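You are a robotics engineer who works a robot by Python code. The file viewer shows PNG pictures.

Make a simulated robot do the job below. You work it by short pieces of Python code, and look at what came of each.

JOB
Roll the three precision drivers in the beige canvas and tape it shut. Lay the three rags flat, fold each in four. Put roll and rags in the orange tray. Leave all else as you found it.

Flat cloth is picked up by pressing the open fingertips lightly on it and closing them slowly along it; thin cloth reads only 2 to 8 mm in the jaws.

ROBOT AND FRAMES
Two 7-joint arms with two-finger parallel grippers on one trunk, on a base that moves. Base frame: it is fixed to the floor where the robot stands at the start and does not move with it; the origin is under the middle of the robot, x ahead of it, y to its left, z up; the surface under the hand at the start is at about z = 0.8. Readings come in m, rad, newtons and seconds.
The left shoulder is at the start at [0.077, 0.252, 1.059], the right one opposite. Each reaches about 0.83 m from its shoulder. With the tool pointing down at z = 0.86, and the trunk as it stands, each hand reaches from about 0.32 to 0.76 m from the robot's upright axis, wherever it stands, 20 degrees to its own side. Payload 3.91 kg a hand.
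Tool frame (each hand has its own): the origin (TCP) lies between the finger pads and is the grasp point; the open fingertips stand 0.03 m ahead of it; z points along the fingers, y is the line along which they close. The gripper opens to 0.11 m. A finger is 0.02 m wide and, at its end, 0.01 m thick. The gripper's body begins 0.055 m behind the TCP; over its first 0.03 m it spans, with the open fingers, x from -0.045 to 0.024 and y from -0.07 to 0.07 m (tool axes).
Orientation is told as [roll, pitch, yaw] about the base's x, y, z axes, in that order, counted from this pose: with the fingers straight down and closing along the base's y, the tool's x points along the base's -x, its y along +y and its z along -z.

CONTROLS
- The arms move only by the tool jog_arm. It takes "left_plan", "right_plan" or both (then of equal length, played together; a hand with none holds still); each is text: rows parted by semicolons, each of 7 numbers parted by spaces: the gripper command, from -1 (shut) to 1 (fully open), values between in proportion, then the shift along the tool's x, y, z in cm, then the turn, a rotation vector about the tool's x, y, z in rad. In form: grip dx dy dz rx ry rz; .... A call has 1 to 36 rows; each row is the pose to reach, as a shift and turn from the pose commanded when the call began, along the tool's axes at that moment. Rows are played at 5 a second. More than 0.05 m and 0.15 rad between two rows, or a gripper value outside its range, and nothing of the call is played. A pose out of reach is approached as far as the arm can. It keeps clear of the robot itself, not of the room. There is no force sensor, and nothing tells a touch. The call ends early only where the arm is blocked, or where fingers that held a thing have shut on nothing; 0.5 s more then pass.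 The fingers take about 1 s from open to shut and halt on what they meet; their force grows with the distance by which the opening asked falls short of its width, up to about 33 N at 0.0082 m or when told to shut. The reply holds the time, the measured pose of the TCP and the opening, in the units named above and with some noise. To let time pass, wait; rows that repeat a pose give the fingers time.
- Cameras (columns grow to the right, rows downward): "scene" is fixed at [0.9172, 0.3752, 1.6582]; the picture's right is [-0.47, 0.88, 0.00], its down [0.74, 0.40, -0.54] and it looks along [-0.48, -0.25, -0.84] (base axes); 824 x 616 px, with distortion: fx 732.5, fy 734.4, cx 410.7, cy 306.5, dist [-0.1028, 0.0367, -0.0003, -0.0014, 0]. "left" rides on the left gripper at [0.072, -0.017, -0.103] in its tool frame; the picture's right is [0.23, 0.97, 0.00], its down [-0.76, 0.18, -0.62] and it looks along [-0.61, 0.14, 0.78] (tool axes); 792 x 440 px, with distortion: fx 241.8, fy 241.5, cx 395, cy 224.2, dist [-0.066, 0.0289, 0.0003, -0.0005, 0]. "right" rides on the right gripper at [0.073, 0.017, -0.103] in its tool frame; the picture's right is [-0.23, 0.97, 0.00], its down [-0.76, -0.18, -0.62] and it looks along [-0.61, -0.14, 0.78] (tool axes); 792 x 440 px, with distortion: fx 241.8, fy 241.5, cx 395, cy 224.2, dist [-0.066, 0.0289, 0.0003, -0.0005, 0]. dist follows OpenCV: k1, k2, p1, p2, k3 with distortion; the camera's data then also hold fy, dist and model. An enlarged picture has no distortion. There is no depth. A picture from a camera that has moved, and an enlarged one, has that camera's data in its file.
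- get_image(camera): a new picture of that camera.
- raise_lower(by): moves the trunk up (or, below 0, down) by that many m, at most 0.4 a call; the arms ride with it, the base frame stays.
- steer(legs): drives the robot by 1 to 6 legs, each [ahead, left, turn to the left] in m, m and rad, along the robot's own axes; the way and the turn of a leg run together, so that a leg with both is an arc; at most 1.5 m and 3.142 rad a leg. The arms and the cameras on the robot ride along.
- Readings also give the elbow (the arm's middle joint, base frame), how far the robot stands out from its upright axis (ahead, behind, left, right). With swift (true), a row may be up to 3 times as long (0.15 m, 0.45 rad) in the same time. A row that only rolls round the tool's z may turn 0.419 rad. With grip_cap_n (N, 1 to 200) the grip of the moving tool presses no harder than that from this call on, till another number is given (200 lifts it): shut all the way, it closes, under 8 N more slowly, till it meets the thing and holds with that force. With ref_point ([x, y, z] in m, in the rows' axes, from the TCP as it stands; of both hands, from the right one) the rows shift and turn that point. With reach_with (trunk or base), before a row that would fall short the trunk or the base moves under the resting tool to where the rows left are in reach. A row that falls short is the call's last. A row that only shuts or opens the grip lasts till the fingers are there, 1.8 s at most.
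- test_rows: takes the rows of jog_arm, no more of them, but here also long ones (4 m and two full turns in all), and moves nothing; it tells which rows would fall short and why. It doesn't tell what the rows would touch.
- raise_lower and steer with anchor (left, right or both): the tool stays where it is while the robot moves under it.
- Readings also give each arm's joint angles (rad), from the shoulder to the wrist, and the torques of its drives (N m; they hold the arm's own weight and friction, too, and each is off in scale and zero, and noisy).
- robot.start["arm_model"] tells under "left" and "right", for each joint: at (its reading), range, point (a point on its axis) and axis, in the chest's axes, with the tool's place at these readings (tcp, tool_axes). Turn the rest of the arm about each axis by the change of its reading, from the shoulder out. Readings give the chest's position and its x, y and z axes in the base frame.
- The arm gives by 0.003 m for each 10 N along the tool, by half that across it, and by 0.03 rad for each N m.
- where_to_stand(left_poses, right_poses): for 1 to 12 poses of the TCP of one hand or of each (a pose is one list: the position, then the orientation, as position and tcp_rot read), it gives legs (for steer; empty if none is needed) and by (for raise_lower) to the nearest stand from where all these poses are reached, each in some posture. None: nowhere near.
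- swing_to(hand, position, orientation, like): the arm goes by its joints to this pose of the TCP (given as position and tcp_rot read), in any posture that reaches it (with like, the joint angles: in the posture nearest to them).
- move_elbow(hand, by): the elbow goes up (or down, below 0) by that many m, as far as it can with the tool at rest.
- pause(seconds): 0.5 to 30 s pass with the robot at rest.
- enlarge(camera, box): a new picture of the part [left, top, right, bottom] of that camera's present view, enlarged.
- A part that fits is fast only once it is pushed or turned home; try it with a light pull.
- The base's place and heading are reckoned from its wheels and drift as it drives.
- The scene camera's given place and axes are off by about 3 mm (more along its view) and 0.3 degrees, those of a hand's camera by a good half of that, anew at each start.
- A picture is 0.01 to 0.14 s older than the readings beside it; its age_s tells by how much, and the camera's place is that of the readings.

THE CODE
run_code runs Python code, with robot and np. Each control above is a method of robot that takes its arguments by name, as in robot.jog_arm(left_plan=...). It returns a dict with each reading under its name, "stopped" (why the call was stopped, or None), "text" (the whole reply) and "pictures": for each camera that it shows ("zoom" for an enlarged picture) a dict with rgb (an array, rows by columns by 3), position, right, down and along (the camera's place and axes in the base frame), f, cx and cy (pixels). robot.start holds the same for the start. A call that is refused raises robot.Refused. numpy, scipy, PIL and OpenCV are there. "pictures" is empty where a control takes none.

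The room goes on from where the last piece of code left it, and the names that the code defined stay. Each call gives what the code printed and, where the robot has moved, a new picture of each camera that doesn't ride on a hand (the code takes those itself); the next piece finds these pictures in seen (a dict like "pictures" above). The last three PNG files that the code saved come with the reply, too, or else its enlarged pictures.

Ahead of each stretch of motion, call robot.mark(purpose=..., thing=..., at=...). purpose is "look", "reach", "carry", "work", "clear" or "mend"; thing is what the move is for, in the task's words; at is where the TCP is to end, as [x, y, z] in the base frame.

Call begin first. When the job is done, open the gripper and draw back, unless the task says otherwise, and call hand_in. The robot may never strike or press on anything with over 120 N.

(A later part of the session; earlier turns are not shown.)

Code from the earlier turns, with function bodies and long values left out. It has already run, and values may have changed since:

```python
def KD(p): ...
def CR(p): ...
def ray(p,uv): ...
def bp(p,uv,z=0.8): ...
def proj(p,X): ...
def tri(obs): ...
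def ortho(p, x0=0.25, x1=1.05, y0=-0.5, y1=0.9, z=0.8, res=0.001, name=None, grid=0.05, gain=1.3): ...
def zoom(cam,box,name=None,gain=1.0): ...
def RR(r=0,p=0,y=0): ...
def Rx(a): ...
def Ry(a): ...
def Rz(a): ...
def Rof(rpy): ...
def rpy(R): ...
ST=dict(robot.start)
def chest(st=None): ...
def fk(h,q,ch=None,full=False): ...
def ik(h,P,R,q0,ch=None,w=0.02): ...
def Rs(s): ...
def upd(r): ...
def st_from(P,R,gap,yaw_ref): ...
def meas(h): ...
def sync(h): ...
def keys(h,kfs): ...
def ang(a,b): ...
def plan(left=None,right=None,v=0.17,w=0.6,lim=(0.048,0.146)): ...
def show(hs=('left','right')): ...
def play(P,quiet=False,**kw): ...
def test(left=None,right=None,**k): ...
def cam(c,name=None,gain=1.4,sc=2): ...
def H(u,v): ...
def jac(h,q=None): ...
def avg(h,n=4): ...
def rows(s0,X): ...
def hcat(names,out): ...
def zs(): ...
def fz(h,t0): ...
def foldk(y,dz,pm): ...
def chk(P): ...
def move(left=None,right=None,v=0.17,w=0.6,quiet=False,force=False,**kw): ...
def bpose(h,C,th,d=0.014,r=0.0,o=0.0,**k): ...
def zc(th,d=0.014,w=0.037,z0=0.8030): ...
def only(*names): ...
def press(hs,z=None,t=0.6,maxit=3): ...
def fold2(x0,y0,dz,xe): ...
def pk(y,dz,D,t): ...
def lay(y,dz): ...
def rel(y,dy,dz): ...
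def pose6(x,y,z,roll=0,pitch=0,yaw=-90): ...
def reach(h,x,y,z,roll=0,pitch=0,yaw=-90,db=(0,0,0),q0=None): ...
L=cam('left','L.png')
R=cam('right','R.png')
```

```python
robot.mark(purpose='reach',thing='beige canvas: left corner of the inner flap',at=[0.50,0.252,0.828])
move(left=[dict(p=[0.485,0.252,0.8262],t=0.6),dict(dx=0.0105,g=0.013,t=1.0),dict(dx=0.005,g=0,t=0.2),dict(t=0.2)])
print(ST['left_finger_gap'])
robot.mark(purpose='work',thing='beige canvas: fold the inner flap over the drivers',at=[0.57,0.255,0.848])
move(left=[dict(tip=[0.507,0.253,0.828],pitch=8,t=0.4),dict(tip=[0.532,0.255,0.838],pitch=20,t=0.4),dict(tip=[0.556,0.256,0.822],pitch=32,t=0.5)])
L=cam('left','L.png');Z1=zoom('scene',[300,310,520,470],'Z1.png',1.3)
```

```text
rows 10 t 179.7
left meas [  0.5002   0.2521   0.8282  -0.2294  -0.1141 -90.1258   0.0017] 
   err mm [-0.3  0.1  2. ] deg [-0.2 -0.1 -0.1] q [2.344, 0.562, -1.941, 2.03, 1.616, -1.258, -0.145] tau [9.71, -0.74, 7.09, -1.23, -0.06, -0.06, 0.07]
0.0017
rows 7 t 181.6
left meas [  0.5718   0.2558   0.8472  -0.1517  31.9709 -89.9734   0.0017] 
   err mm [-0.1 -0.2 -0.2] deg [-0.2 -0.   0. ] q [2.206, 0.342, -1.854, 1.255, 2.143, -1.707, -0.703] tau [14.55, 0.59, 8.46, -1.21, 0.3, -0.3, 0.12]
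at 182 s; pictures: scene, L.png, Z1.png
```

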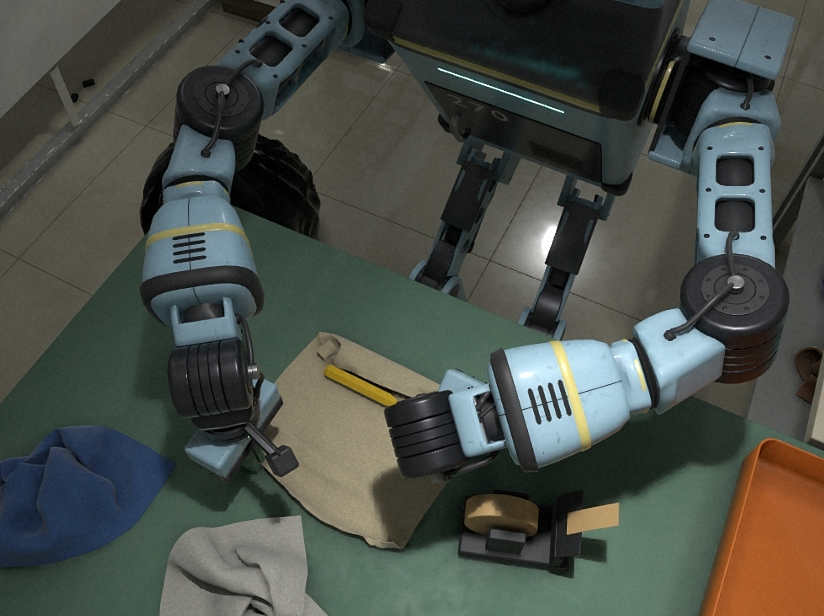

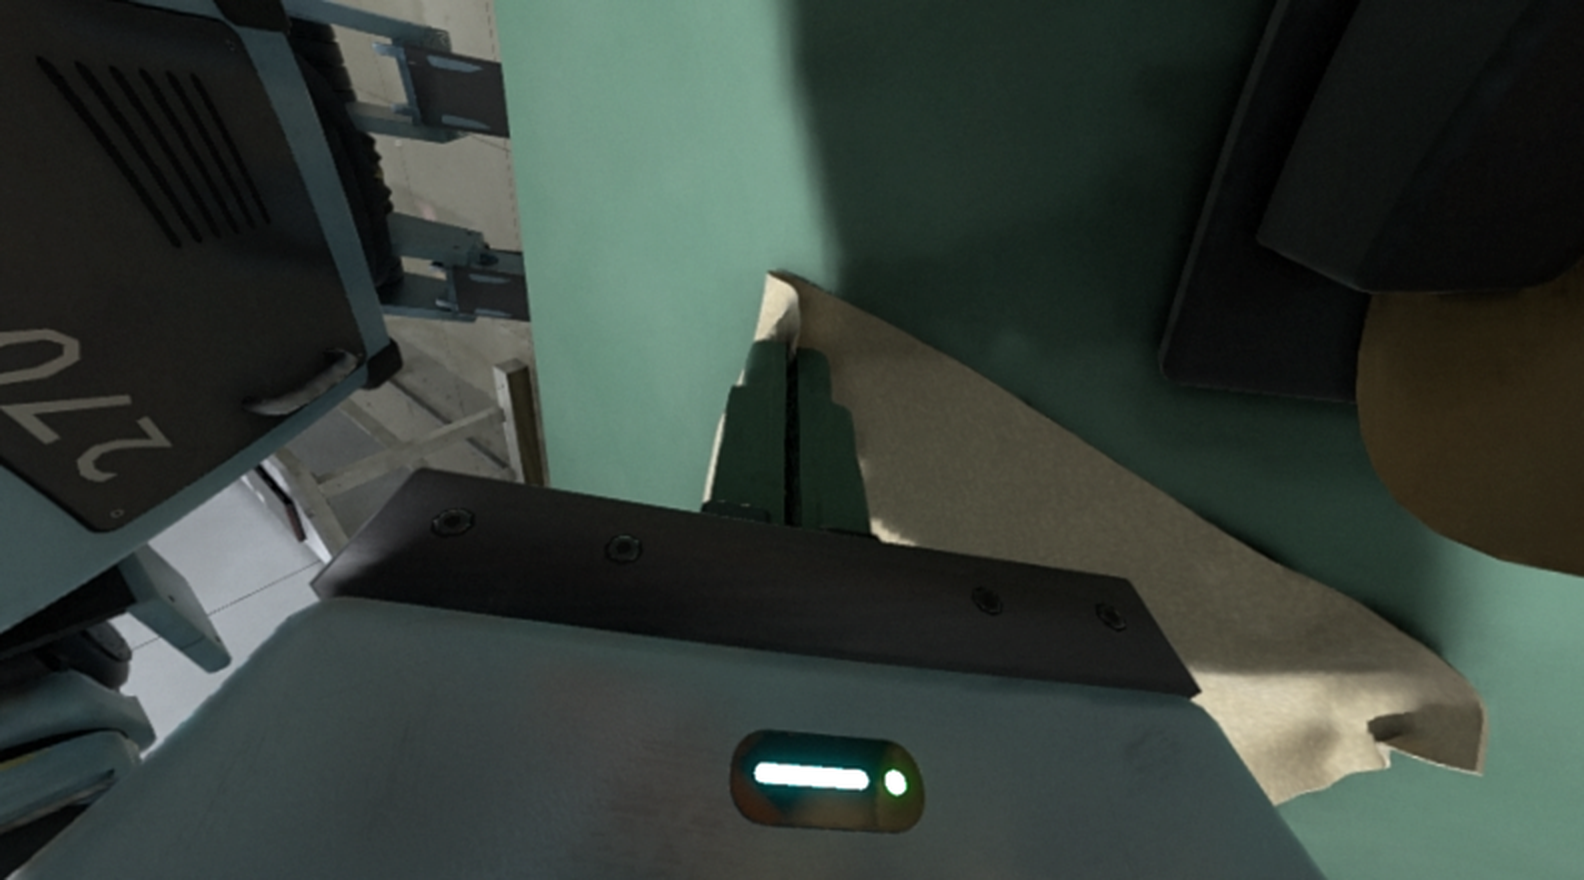

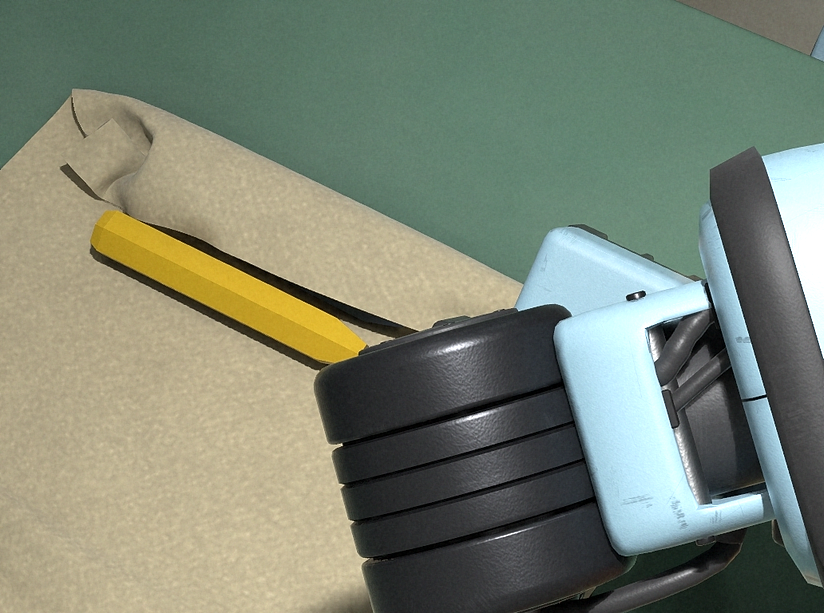

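```python
robot.mark(purpose='clear',thing='beige canvas: inner flap',at=[0.60,0.25,0.87])
move(left=[dict(dx=0.006,dz=-0.003,g=0.014,t=0.4),dict(dx=0.016,dz=0.001,t=0.4),dict(p=[0.62,0.245,0.875],pitch=18,g=0.025,t=0.5)],quiet=True)
L=cam('left','L0.png')
robot.mark(purpose='reach',thing='beige canvas: far edge',at=[0.73,0.22,0.85])
move(left=[dict(p=[0.725,0.222,0.862],pitch=-3,g=0.034,t=1.0)])
L=cam('left','L.png');R=cam('right','R.png')
ortho(L,0.50,0.78,0.10,0.30,0.802,0.0004,'OL.png',0.02,1.5)
ortho(seen['scene'],0.50,0.78,-0.02,0.30,0.808,0.0004,'O.png',0.02,1.3)
hcat(['OL.png','O.png'],'O2.png')
only('L0.png','L.png','O2.png')
```

```text
rows 5 t 184.8
left meas [  0.7246   0.222    0.8619  -0.0032  -2.6929 -90.0689   0.0326] 
   err mm [-0.4  0.  -0.1] deg [-0.   0.3 -0.1] q [2.269, 0.138, -1.895, 0.908, 1.833, -1.377, -0.841] tau [15.37, 0.81, 7.34, -2.11, -0.05, 0.13, 0.06]
at 185 s; pictures: scene, v_L0.png, v_L.png, v_O2.png
```

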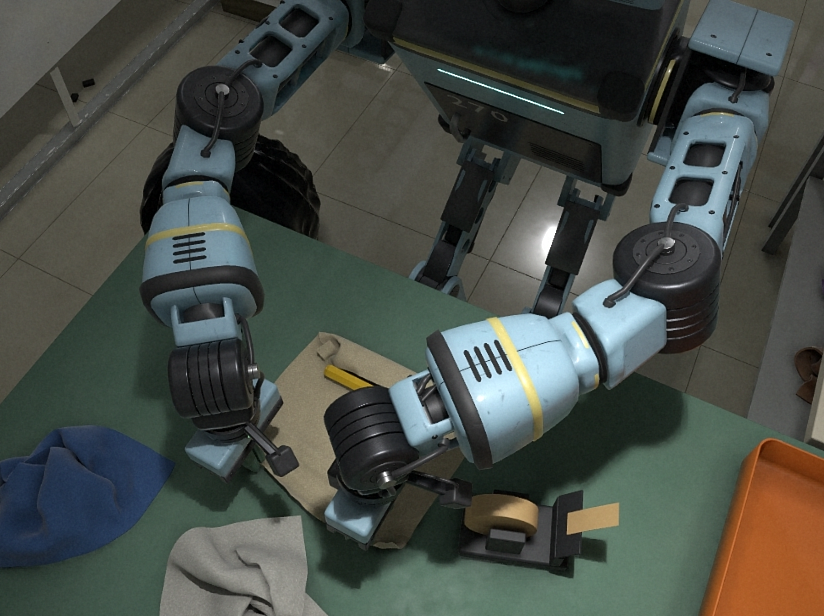

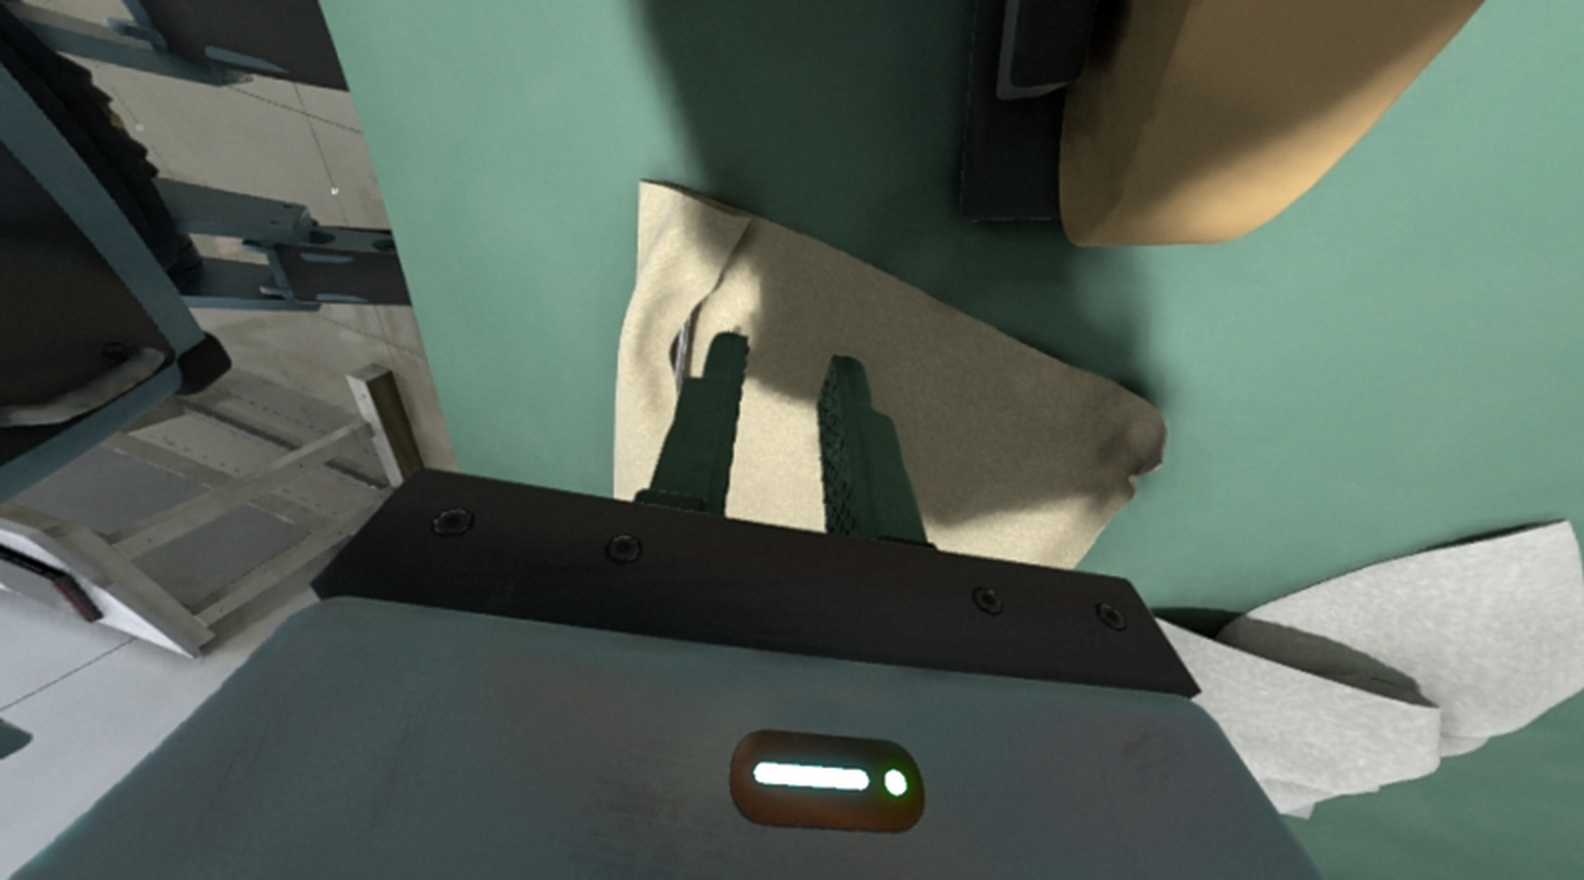

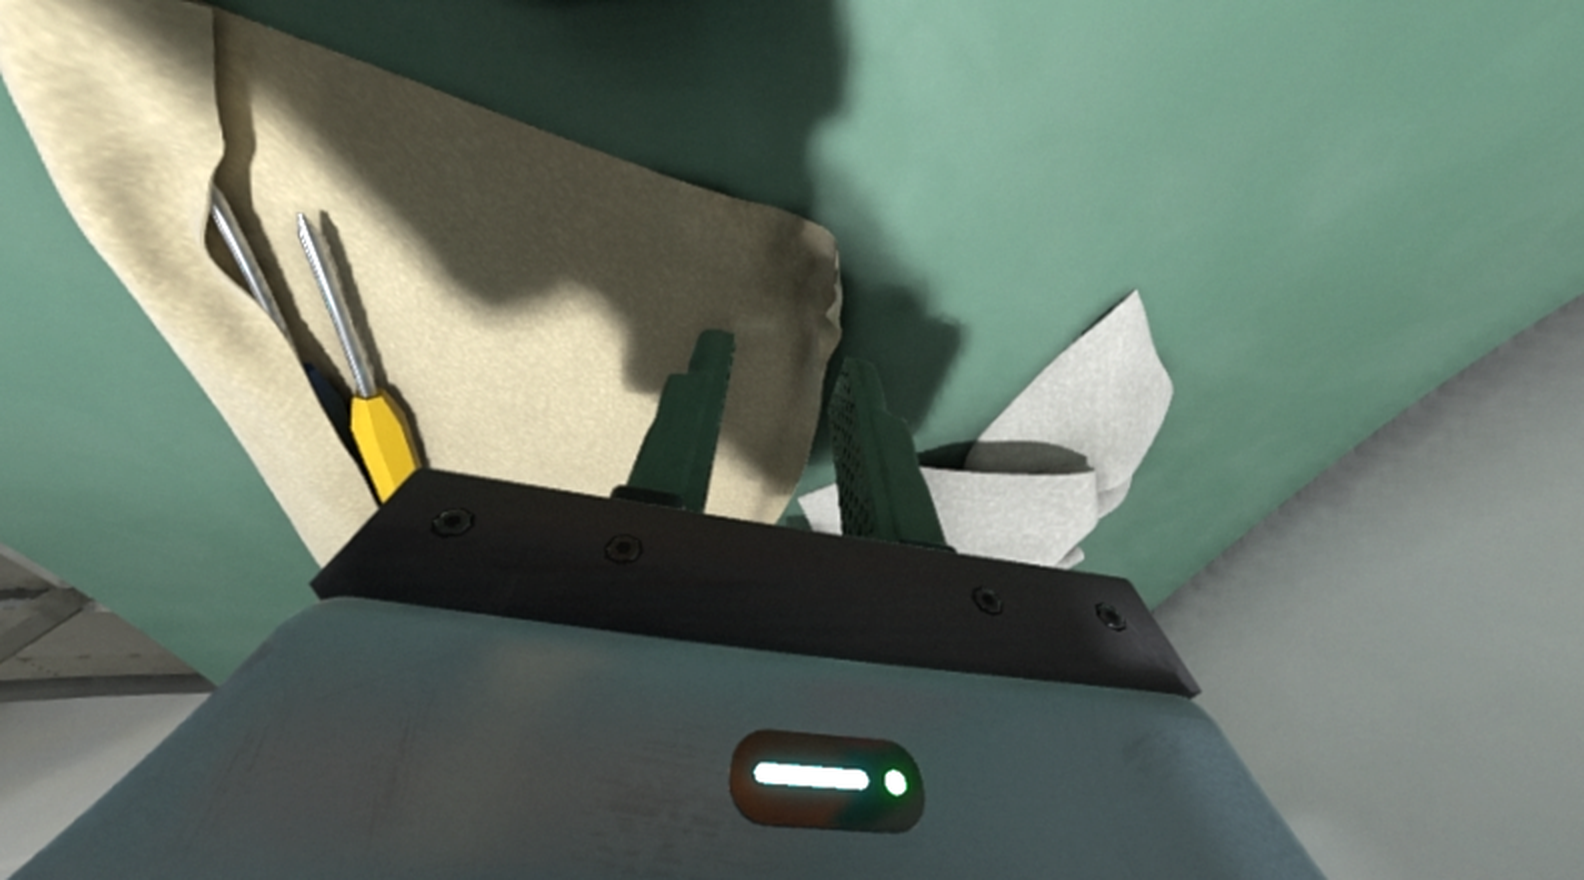

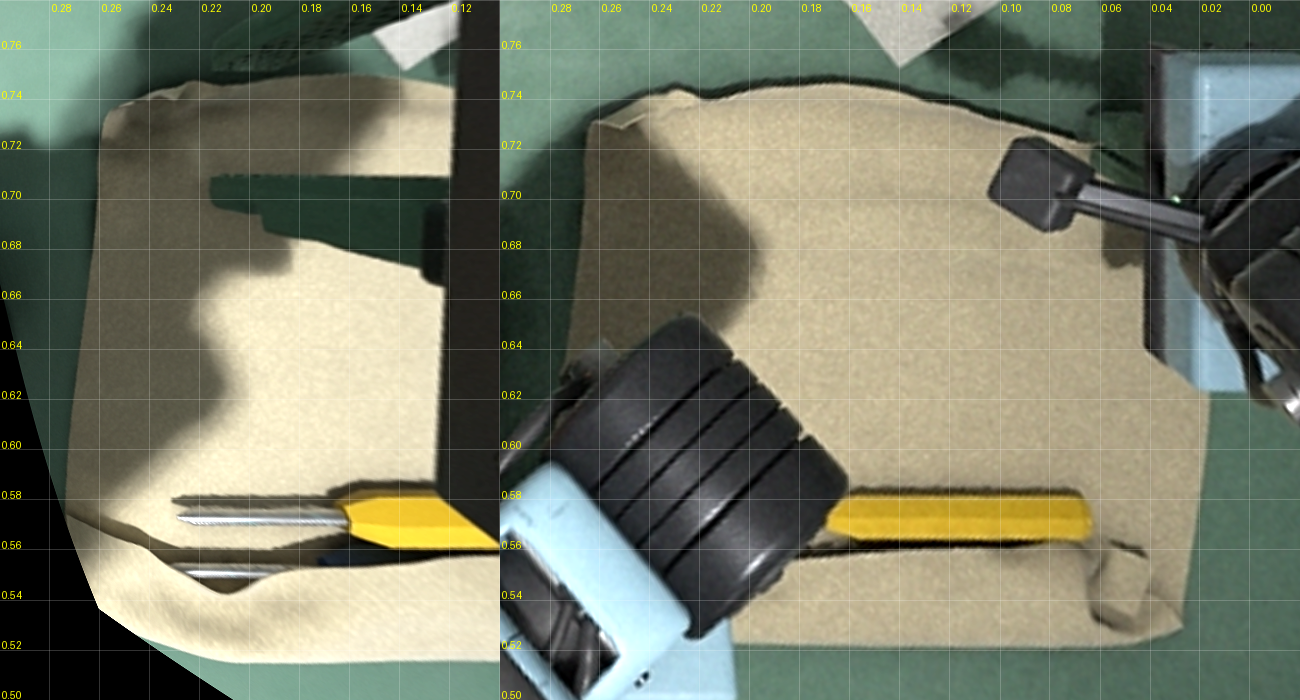

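```python
robot.mark(purpose='reach',thing='beige canvas: far edge',at=[0.73,0.222,0.828])
move(left=[dict(p=[0.742,0.222,0.8262],pitch=-1,g=0.027,t=0.7),dict(dx=-0.007,g=0.013,t=0.8),dict(dx=-0.005,g=0,t=0.2),dict(t=0.2)])
ZL=zoom('left',[330,100,490,230],'ZL.png',2.0)
def invol(phi,Lh=0.153,c=(0.573,0.809),r=0.0098):
    f=np.radians(phi);l=Lh-r*f
    return c[0]+r*np.sin(f)+l*np.cos(f),c[1]-r*np.cos(f)+l*np.sin(f)
KL=[];KR=[]
for phi,pt,t in[(20,0,0.5),(55,0,0.7),(90,-4,0.7),(125,-10,0.7),(155,-17,0.6),(178,-22,0.6)]:
    x,z=invol(phi);print(phi,round(x,4),round(z,4))
    KL.append(dict(tip=[x,0.222,z-0.0018],pitch=pt,t=t));KR.append(dict(tip=[x,0.048,z],pitch=pt,t=t))
KL.append(dict(tip=[0.453,0.222,0.8065],t=0.4));KR.append(dict(tip=[0.453,0.048,0.808],t=0.4))
test(left=KL,right=KR)
```

```text
rows 10 t 187.4
left meas [  0.7303   0.2222   0.8274  -0.0015  -0.6875 -90.1263   0.0017] 
   err mm [0.3 0.2 1.2] deg [-0.   0.3 -0.1] q [2.185, 0.087, -1.878, 0.782, 1.815, -1.382, -0.909] tau [14.5, -0.08, 5.81, -1.4, 0.09, -0.01, 0.11]
20 0.7169 0.851
55 0.6634 0.921
90 0.5828 0.9466
125 0.5055 0.9224
155 0.4625 0.8713
178 0.4509 0.8231
23 rows: every row is in reach
at 187 s; pictures: scene, ZL.png
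```

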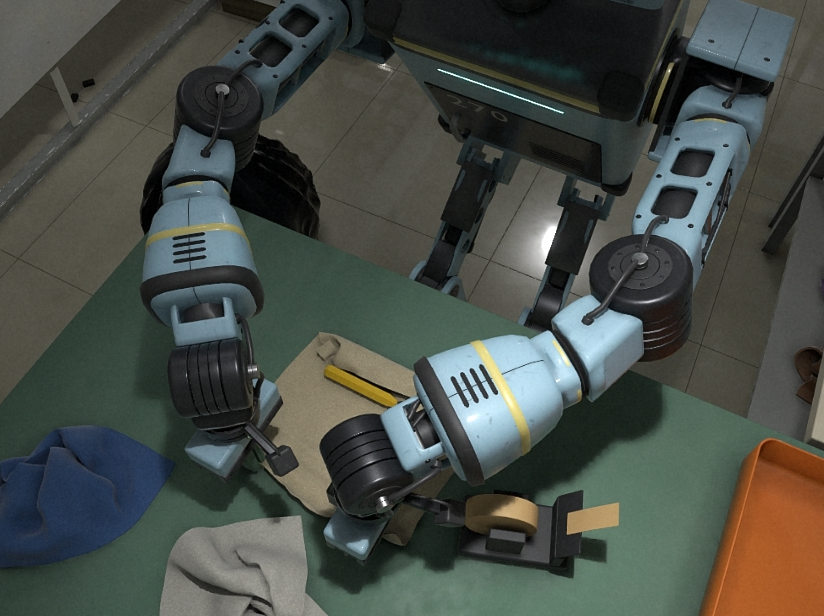

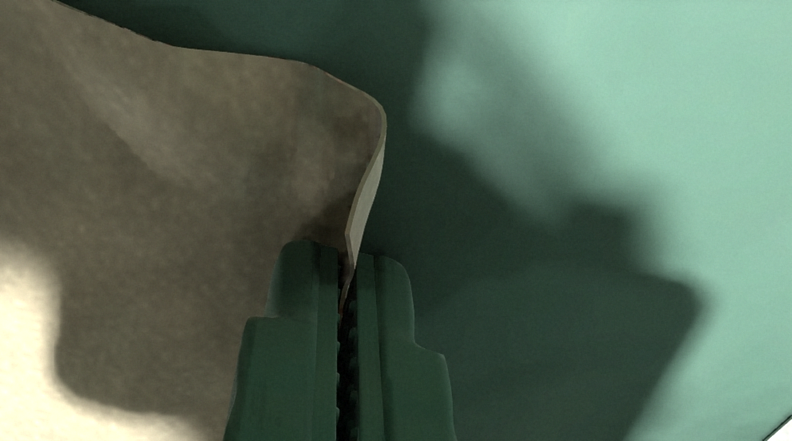

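```python
robot.mark(purpose='work',thing='beige canvas: wrap over the drivers',at=[0.44,0.135,0.835])
move(left=KL[:4],right=KR[:4])
L=cam('left','L.png');R=cam('right','R.png')
```

```text
rows 15 t 190.8
left meas [  0.5003   0.2225   0.9503   0.1303  -9.6828 -89.9178   0.0019] 
   err mm [-0.   0.5  0.1] deg [0.1 0.3 0.1] q [2.613, 0.504, -1.836, 2.077, 1.754, -1.346, -0.056] tau [10.16, 0.22, 8.87, -2.38, -0.02, 0.02, 0.05]
right meas [  0.4992   0.0481   0.9518   0.2037 -10.0273 -90.1642   0.0017] 
   err mm [-1.1  0.1 -0.2] deg [ 0.2 -0.  -0.2] q [2.669, 0.482, -1.89, 2.075, -1.358, 1.292, -0.054] tau [14.25, -0.69, 7.27, -3.77, 0.04, 0.11, -0.13]
at 191 s; pictures: scene, L.png, R.png
```

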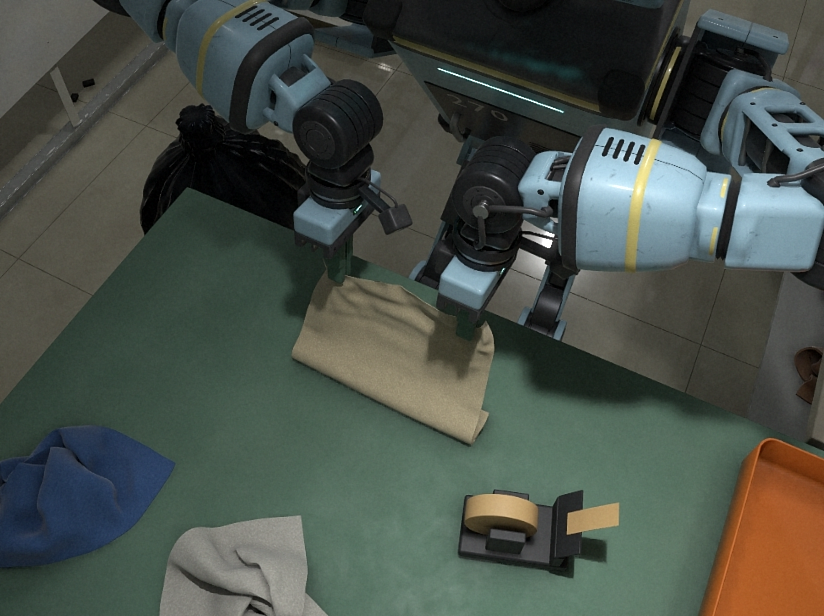

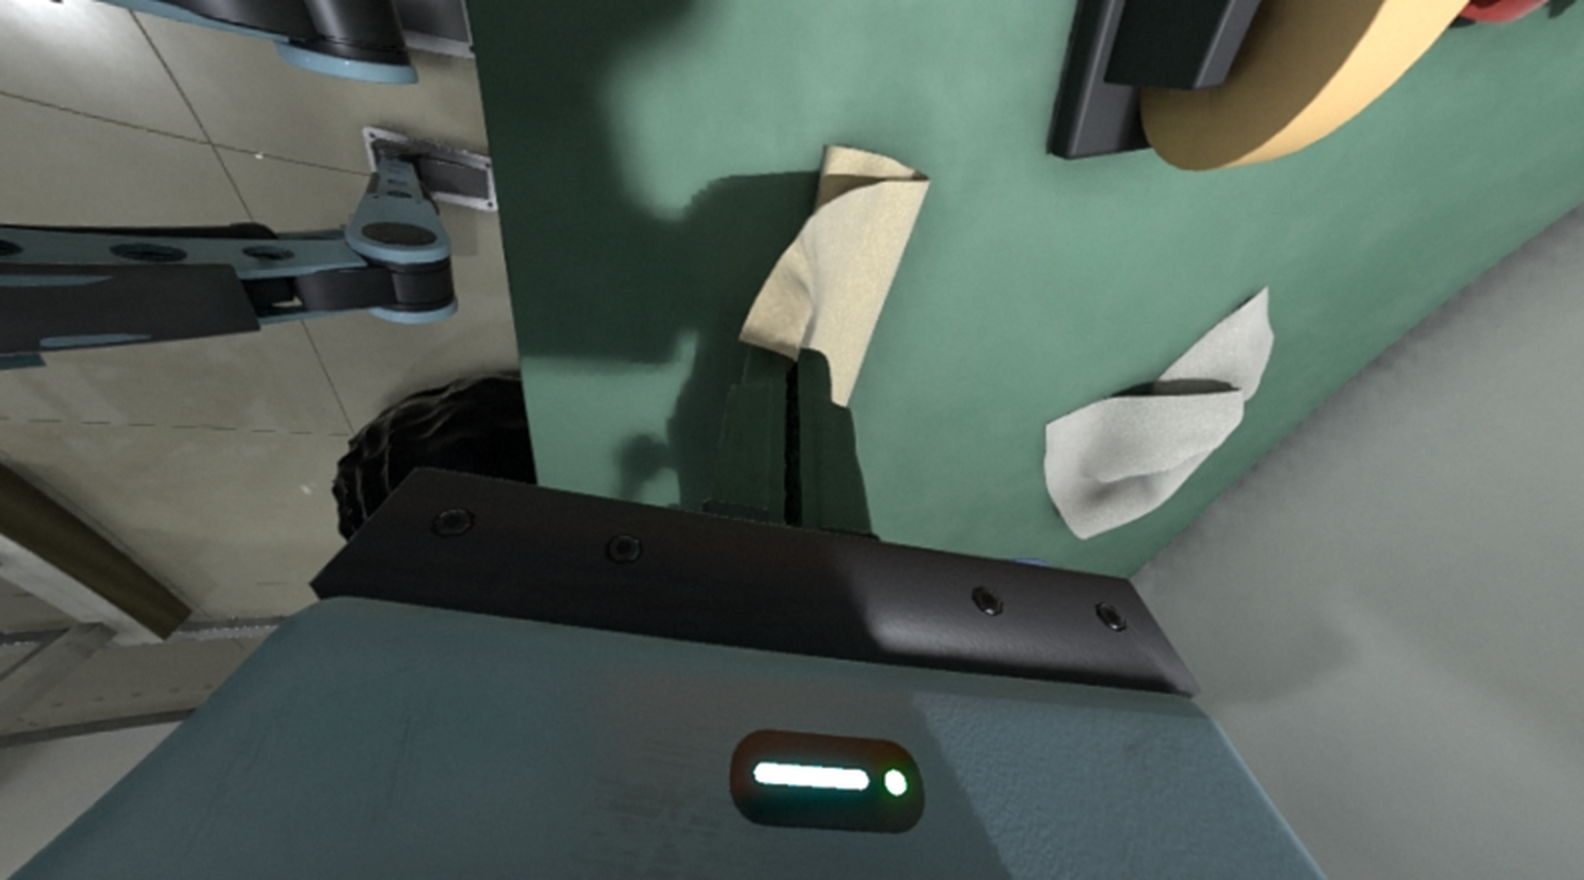

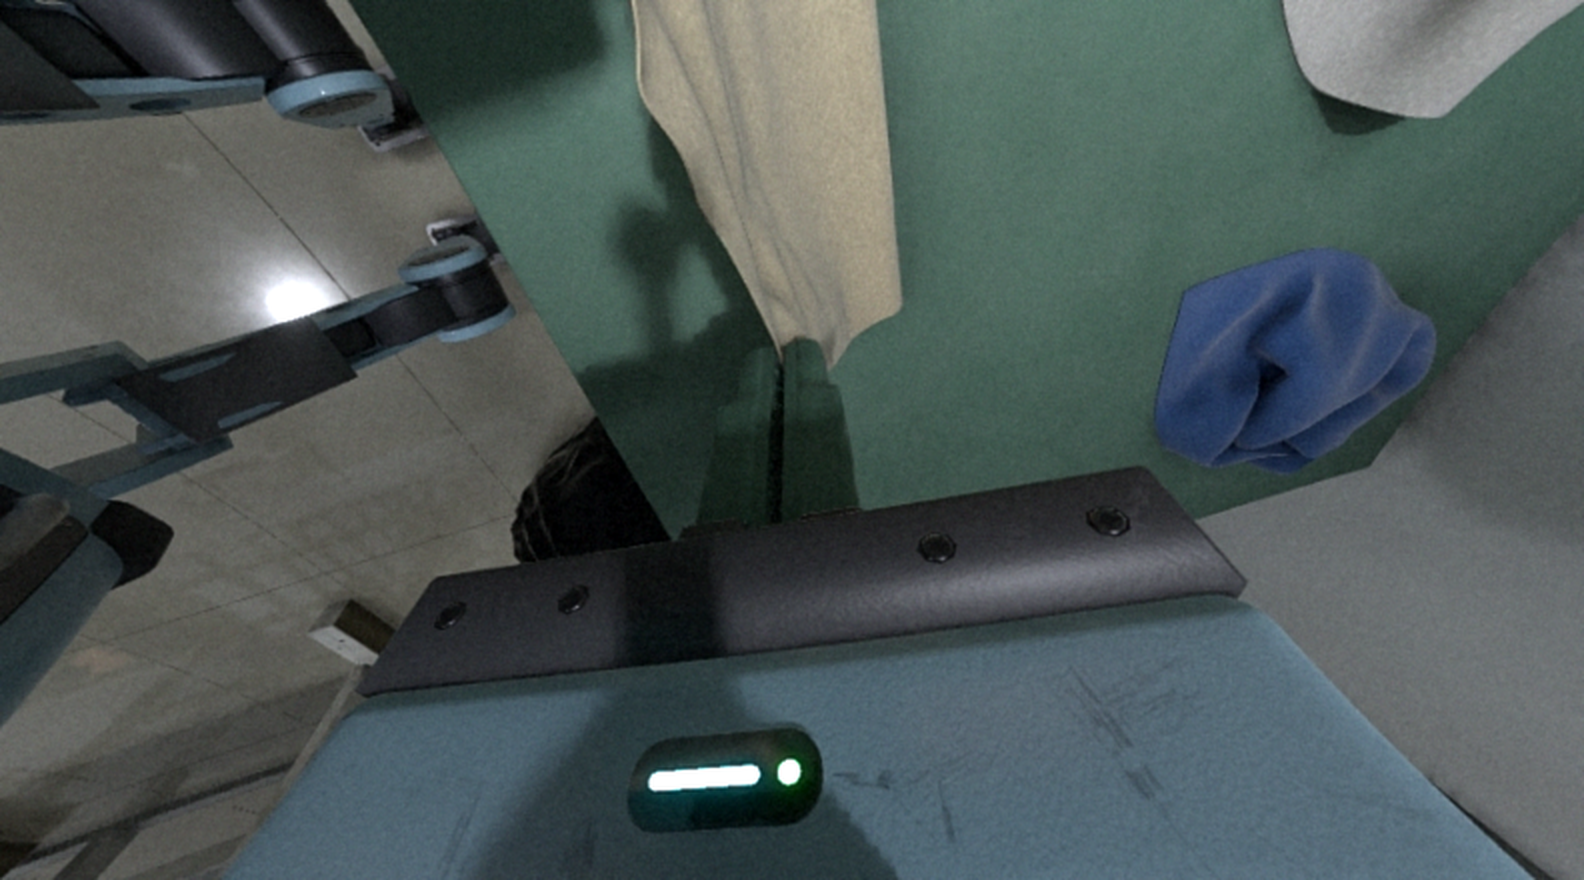

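```python
S=seen['scene']
for uv in [(294,357),(380,398),(470,442),(487,411)]: print(uv,np.round(bp(S,uv,0.808),4))
for uv in [(928,180),(880,290),(847,403),(827,146)]: print('L',uv,np.round(bp(L,H(*uv),0.808),4))
for uv in [(877,0),(890,180),(900,310)]: print('R',uv,np.round(bp(R,H(*uv),0.808),4))
Z1=zoom('scene',[430,370,520,460],'Z1.png',1.3);ZL=zoom('left',[380,50,490,130],'ZL.png',1.0)
```

```text
(294, 357) [0.5782 0.0188 0.808 ]
(380, 398) [0.5764 0.1485 0.808 ]
(470, 442) [0.5763 0.2763 0.808 ]
(487, 411) [0.5284 0.2771 0.808 ]
L (928, 180) [0.5826 0.2715 0.808 ]
L (880, 290) [0.578  0.2148 0.808 ]
L (847, 403) [0.5825 0.1402 0.808 ]
L (827, 146) [0.5301 0.2744 0.808 ]
R (877, 0) [0.5818 0.1373 0.808 ]
R (890, 180) [0.5795 0.0706 0.808 ]
R (900, 310) [0.5775 0.0037 0.808 ]
at 191 s; pictures: Z1.png, ZL.png
```

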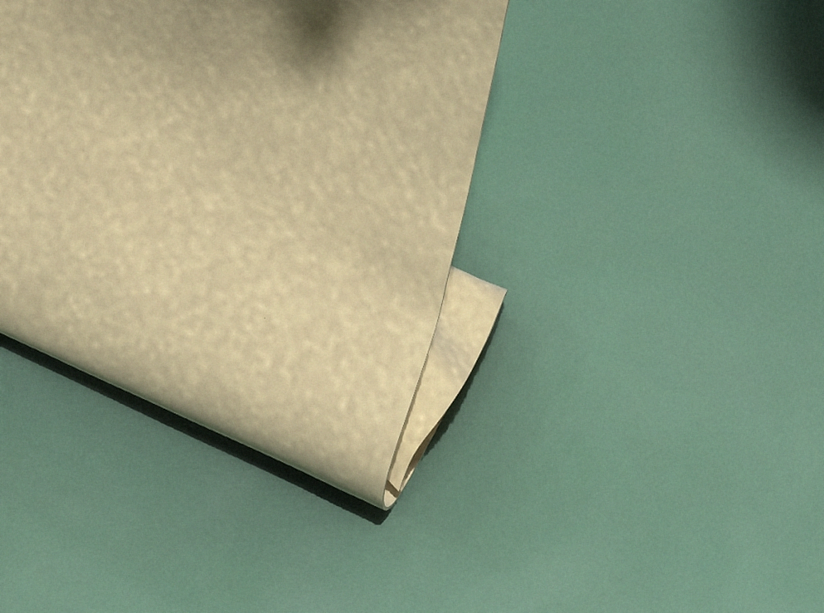

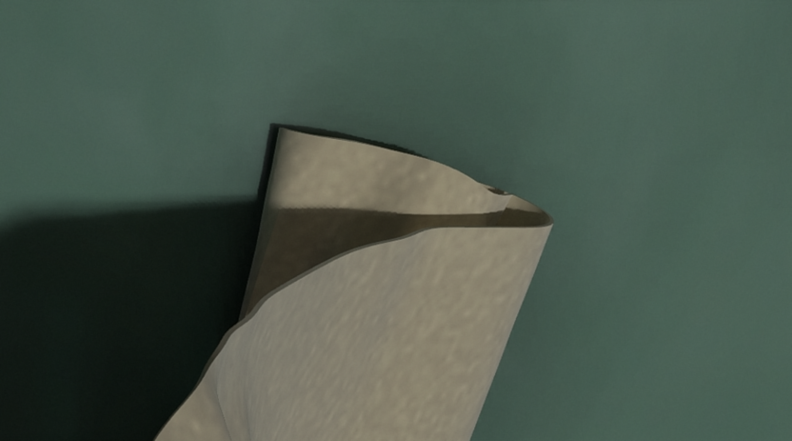

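```python
KL2=KL[4:];KR2=KR[4:]
move(left=KL2,right=KR2)
robot.mark(purpose='clear',thing='beige canvas: tail edge',at=[0.43,0.135,0.865])
rel=[dict(dx=-0.006,dz=-0.001,g=0.016,t=0.4),dict(dx=-0.012,dz=0.006,t=0.4),dict(z=0.868,pitch=-10,g=0.03,t=0.5)]
move(left=rel,right=rel)
L=cam('left','L.png');R=cam('right','R.png')
ortho(seen['scene'],0.38,0.66,-0.03,0.33,0.805,0.0004,'O.png',0.02,1.3)
```

```text
rows 8 t 192.9
left meas [  0.4424   0.2218   0.8347   0.0379 -21.6005 -89.9043   0.0019] 
   err mm [ 0.6 -0.2  0.4] deg [0.  0.4 0.1] q [2.48, 0.393, -2.066, 2.393, 1.162, -1.258, 0.504] tau [9.45, 0.88, 7.2, -0.8, -0.18, -0.13, 0.0]
right meas [  0.4418   0.0487   0.8353   0.251  -21.8295 -89.9897   0.0017] 
   err mm [ 0.   0.7 -0.5] deg [0.3 0.2 0. ] q [2.475, 0.379, -2.056, 2.391, -1.981, 1.265, 0.517] tau [13.73, 0.45, 6.27, -1.31, -0.25, 0.19, -0.09]
rows 7 t 194.9
left meas [  0.4241   0.2223   0.8685   0.0744 -10.0839 -89.9087   0.0298] 
   err mm [0.3 0.3 0.5] deg [ 0.1 -0.1  0.1] q [2.529, 0.459, -1.953, 2.354, 1.508, -1.234, 0.297] tau [9.69, 0.24, 7.31, -1.28, -0.12, -0.07, 0.1]
right meas [  0.4237   0.0484   0.8682   0.0173  -9.683  -89.8985   0.0298] 
   err mm [-0.1  0.4  0.2] deg [0.  0.3 0.1] q [2.529, 0.443, -1.95, 2.346, -1.623, 1.229, 0.302] tau [13.19, -0.56, 6.39, -2.2, -0.13, 0.14, -0.04]
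at 195 s; pictures: scene, L.png, R.png, O.png
```

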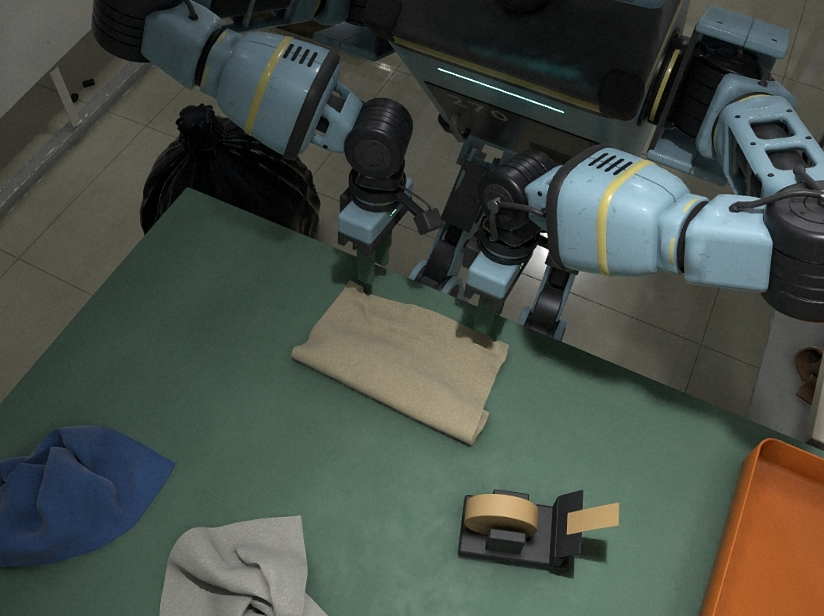

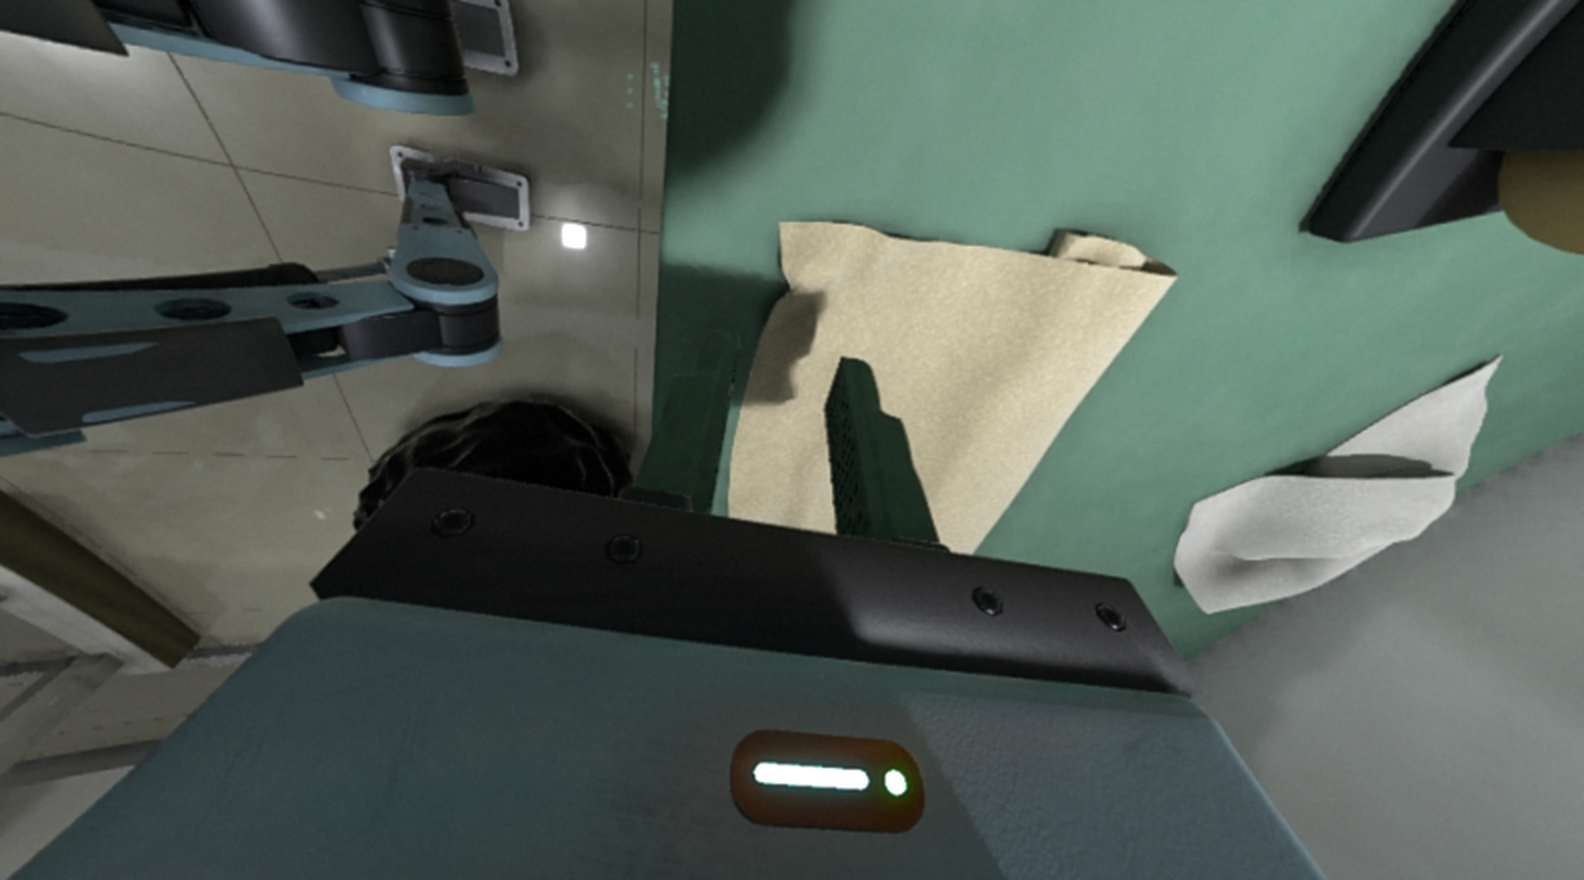

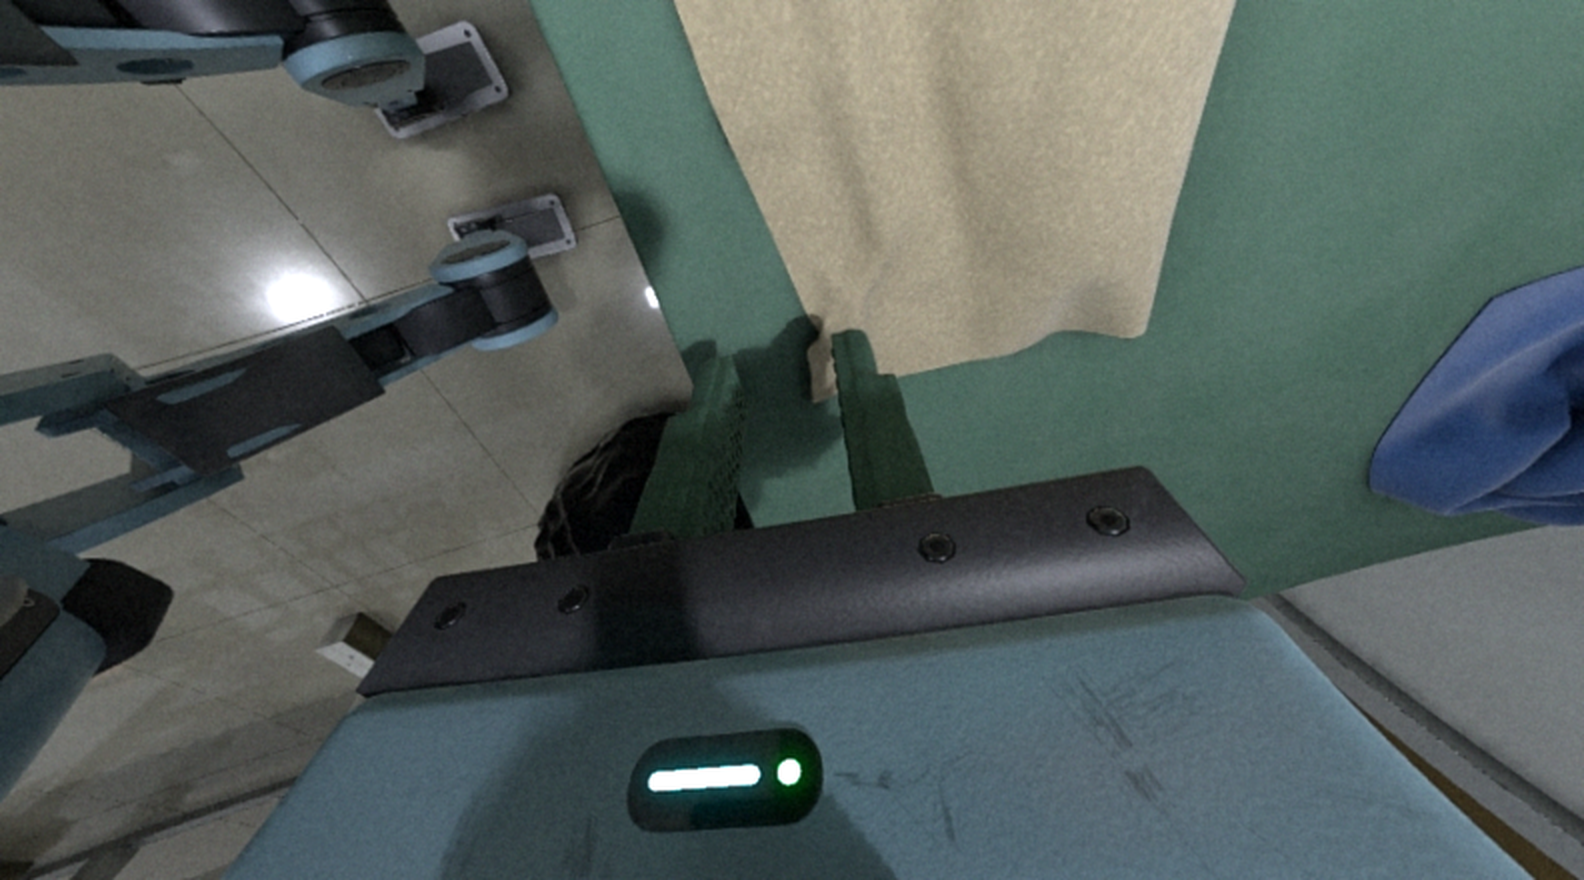

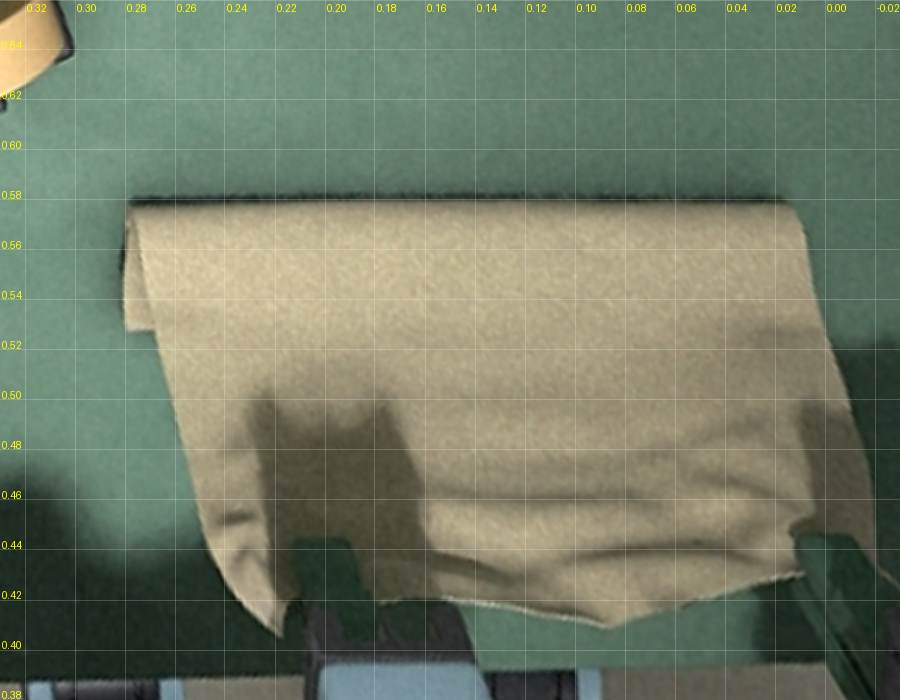

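```python
robot.mark(purpose='reach',thing='canvas roll',at=[0.507,0.13,0.8465])
move(left=[dict(p=[0.48,0.345,0.90],pitch=0,g=0.05,t=1.0),dict(t=0.4)],
     right=[dict(p=[0.503,0.127,0.868],pitch=0,g=0.04,t=1.0),dict(p=[0.508,0.13,0.8468],t=0.4)])
robot.mark(purpose='work',thing='canvas roll: roll up the tail',at=[0.63,0.13,0.8468])
move(right=[dict(x=0.59,t=1.4)])
L=cam('left','L.png');R=cam('right','R.png')
Z1=zoom('scene',[410,360,520,470],'Z1.png',1.3)
```

```text
rows 7 t 196.7
left meas [  0.4793   0.3454   0.9002   0.       0.1719 -90.0117   0.0487] 
   err mm [-0.7  0.4  0.2] deg [ 0.   0.2 -0. ] q [2.606, 0.86, -2.012, 2.19, 1.778, -1.34, -0.333] tau [8.94, -3.87, 8.54, -1.62, -0.01, 0.07, 0.11]
right meas [  0.5078   0.1307   0.848    0.0573  -0.1719 -90.0118   0.0408] 
   err mm [-0.2  0.7  1.2] deg [ 0.1 -0.2 -0. ] q [2.382, 0.211, -1.904, 1.794, -1.393, 1.248, -0.054] tau [15.93, 0.56, 6.84, -1.92, 0.13, -0.08, -0.06]
rows 7 t 198.6
right meas [  0.5894   0.1303   0.8485   0.0573  -0.1719 -90.0118   0.0406] 
   err mm [-0.6  0.3  1.7] deg [ 0.1 -0.2 -0. ] q [2.32, 0.162, -1.883, 1.466, -1.358, 1.312, -0.321] tau [17.17, -0.04, 6.92, -2.16, 0.13, -0.08, -0.07]
at 200 s; pictures: scene, L.png, R.png, Z1.png
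```

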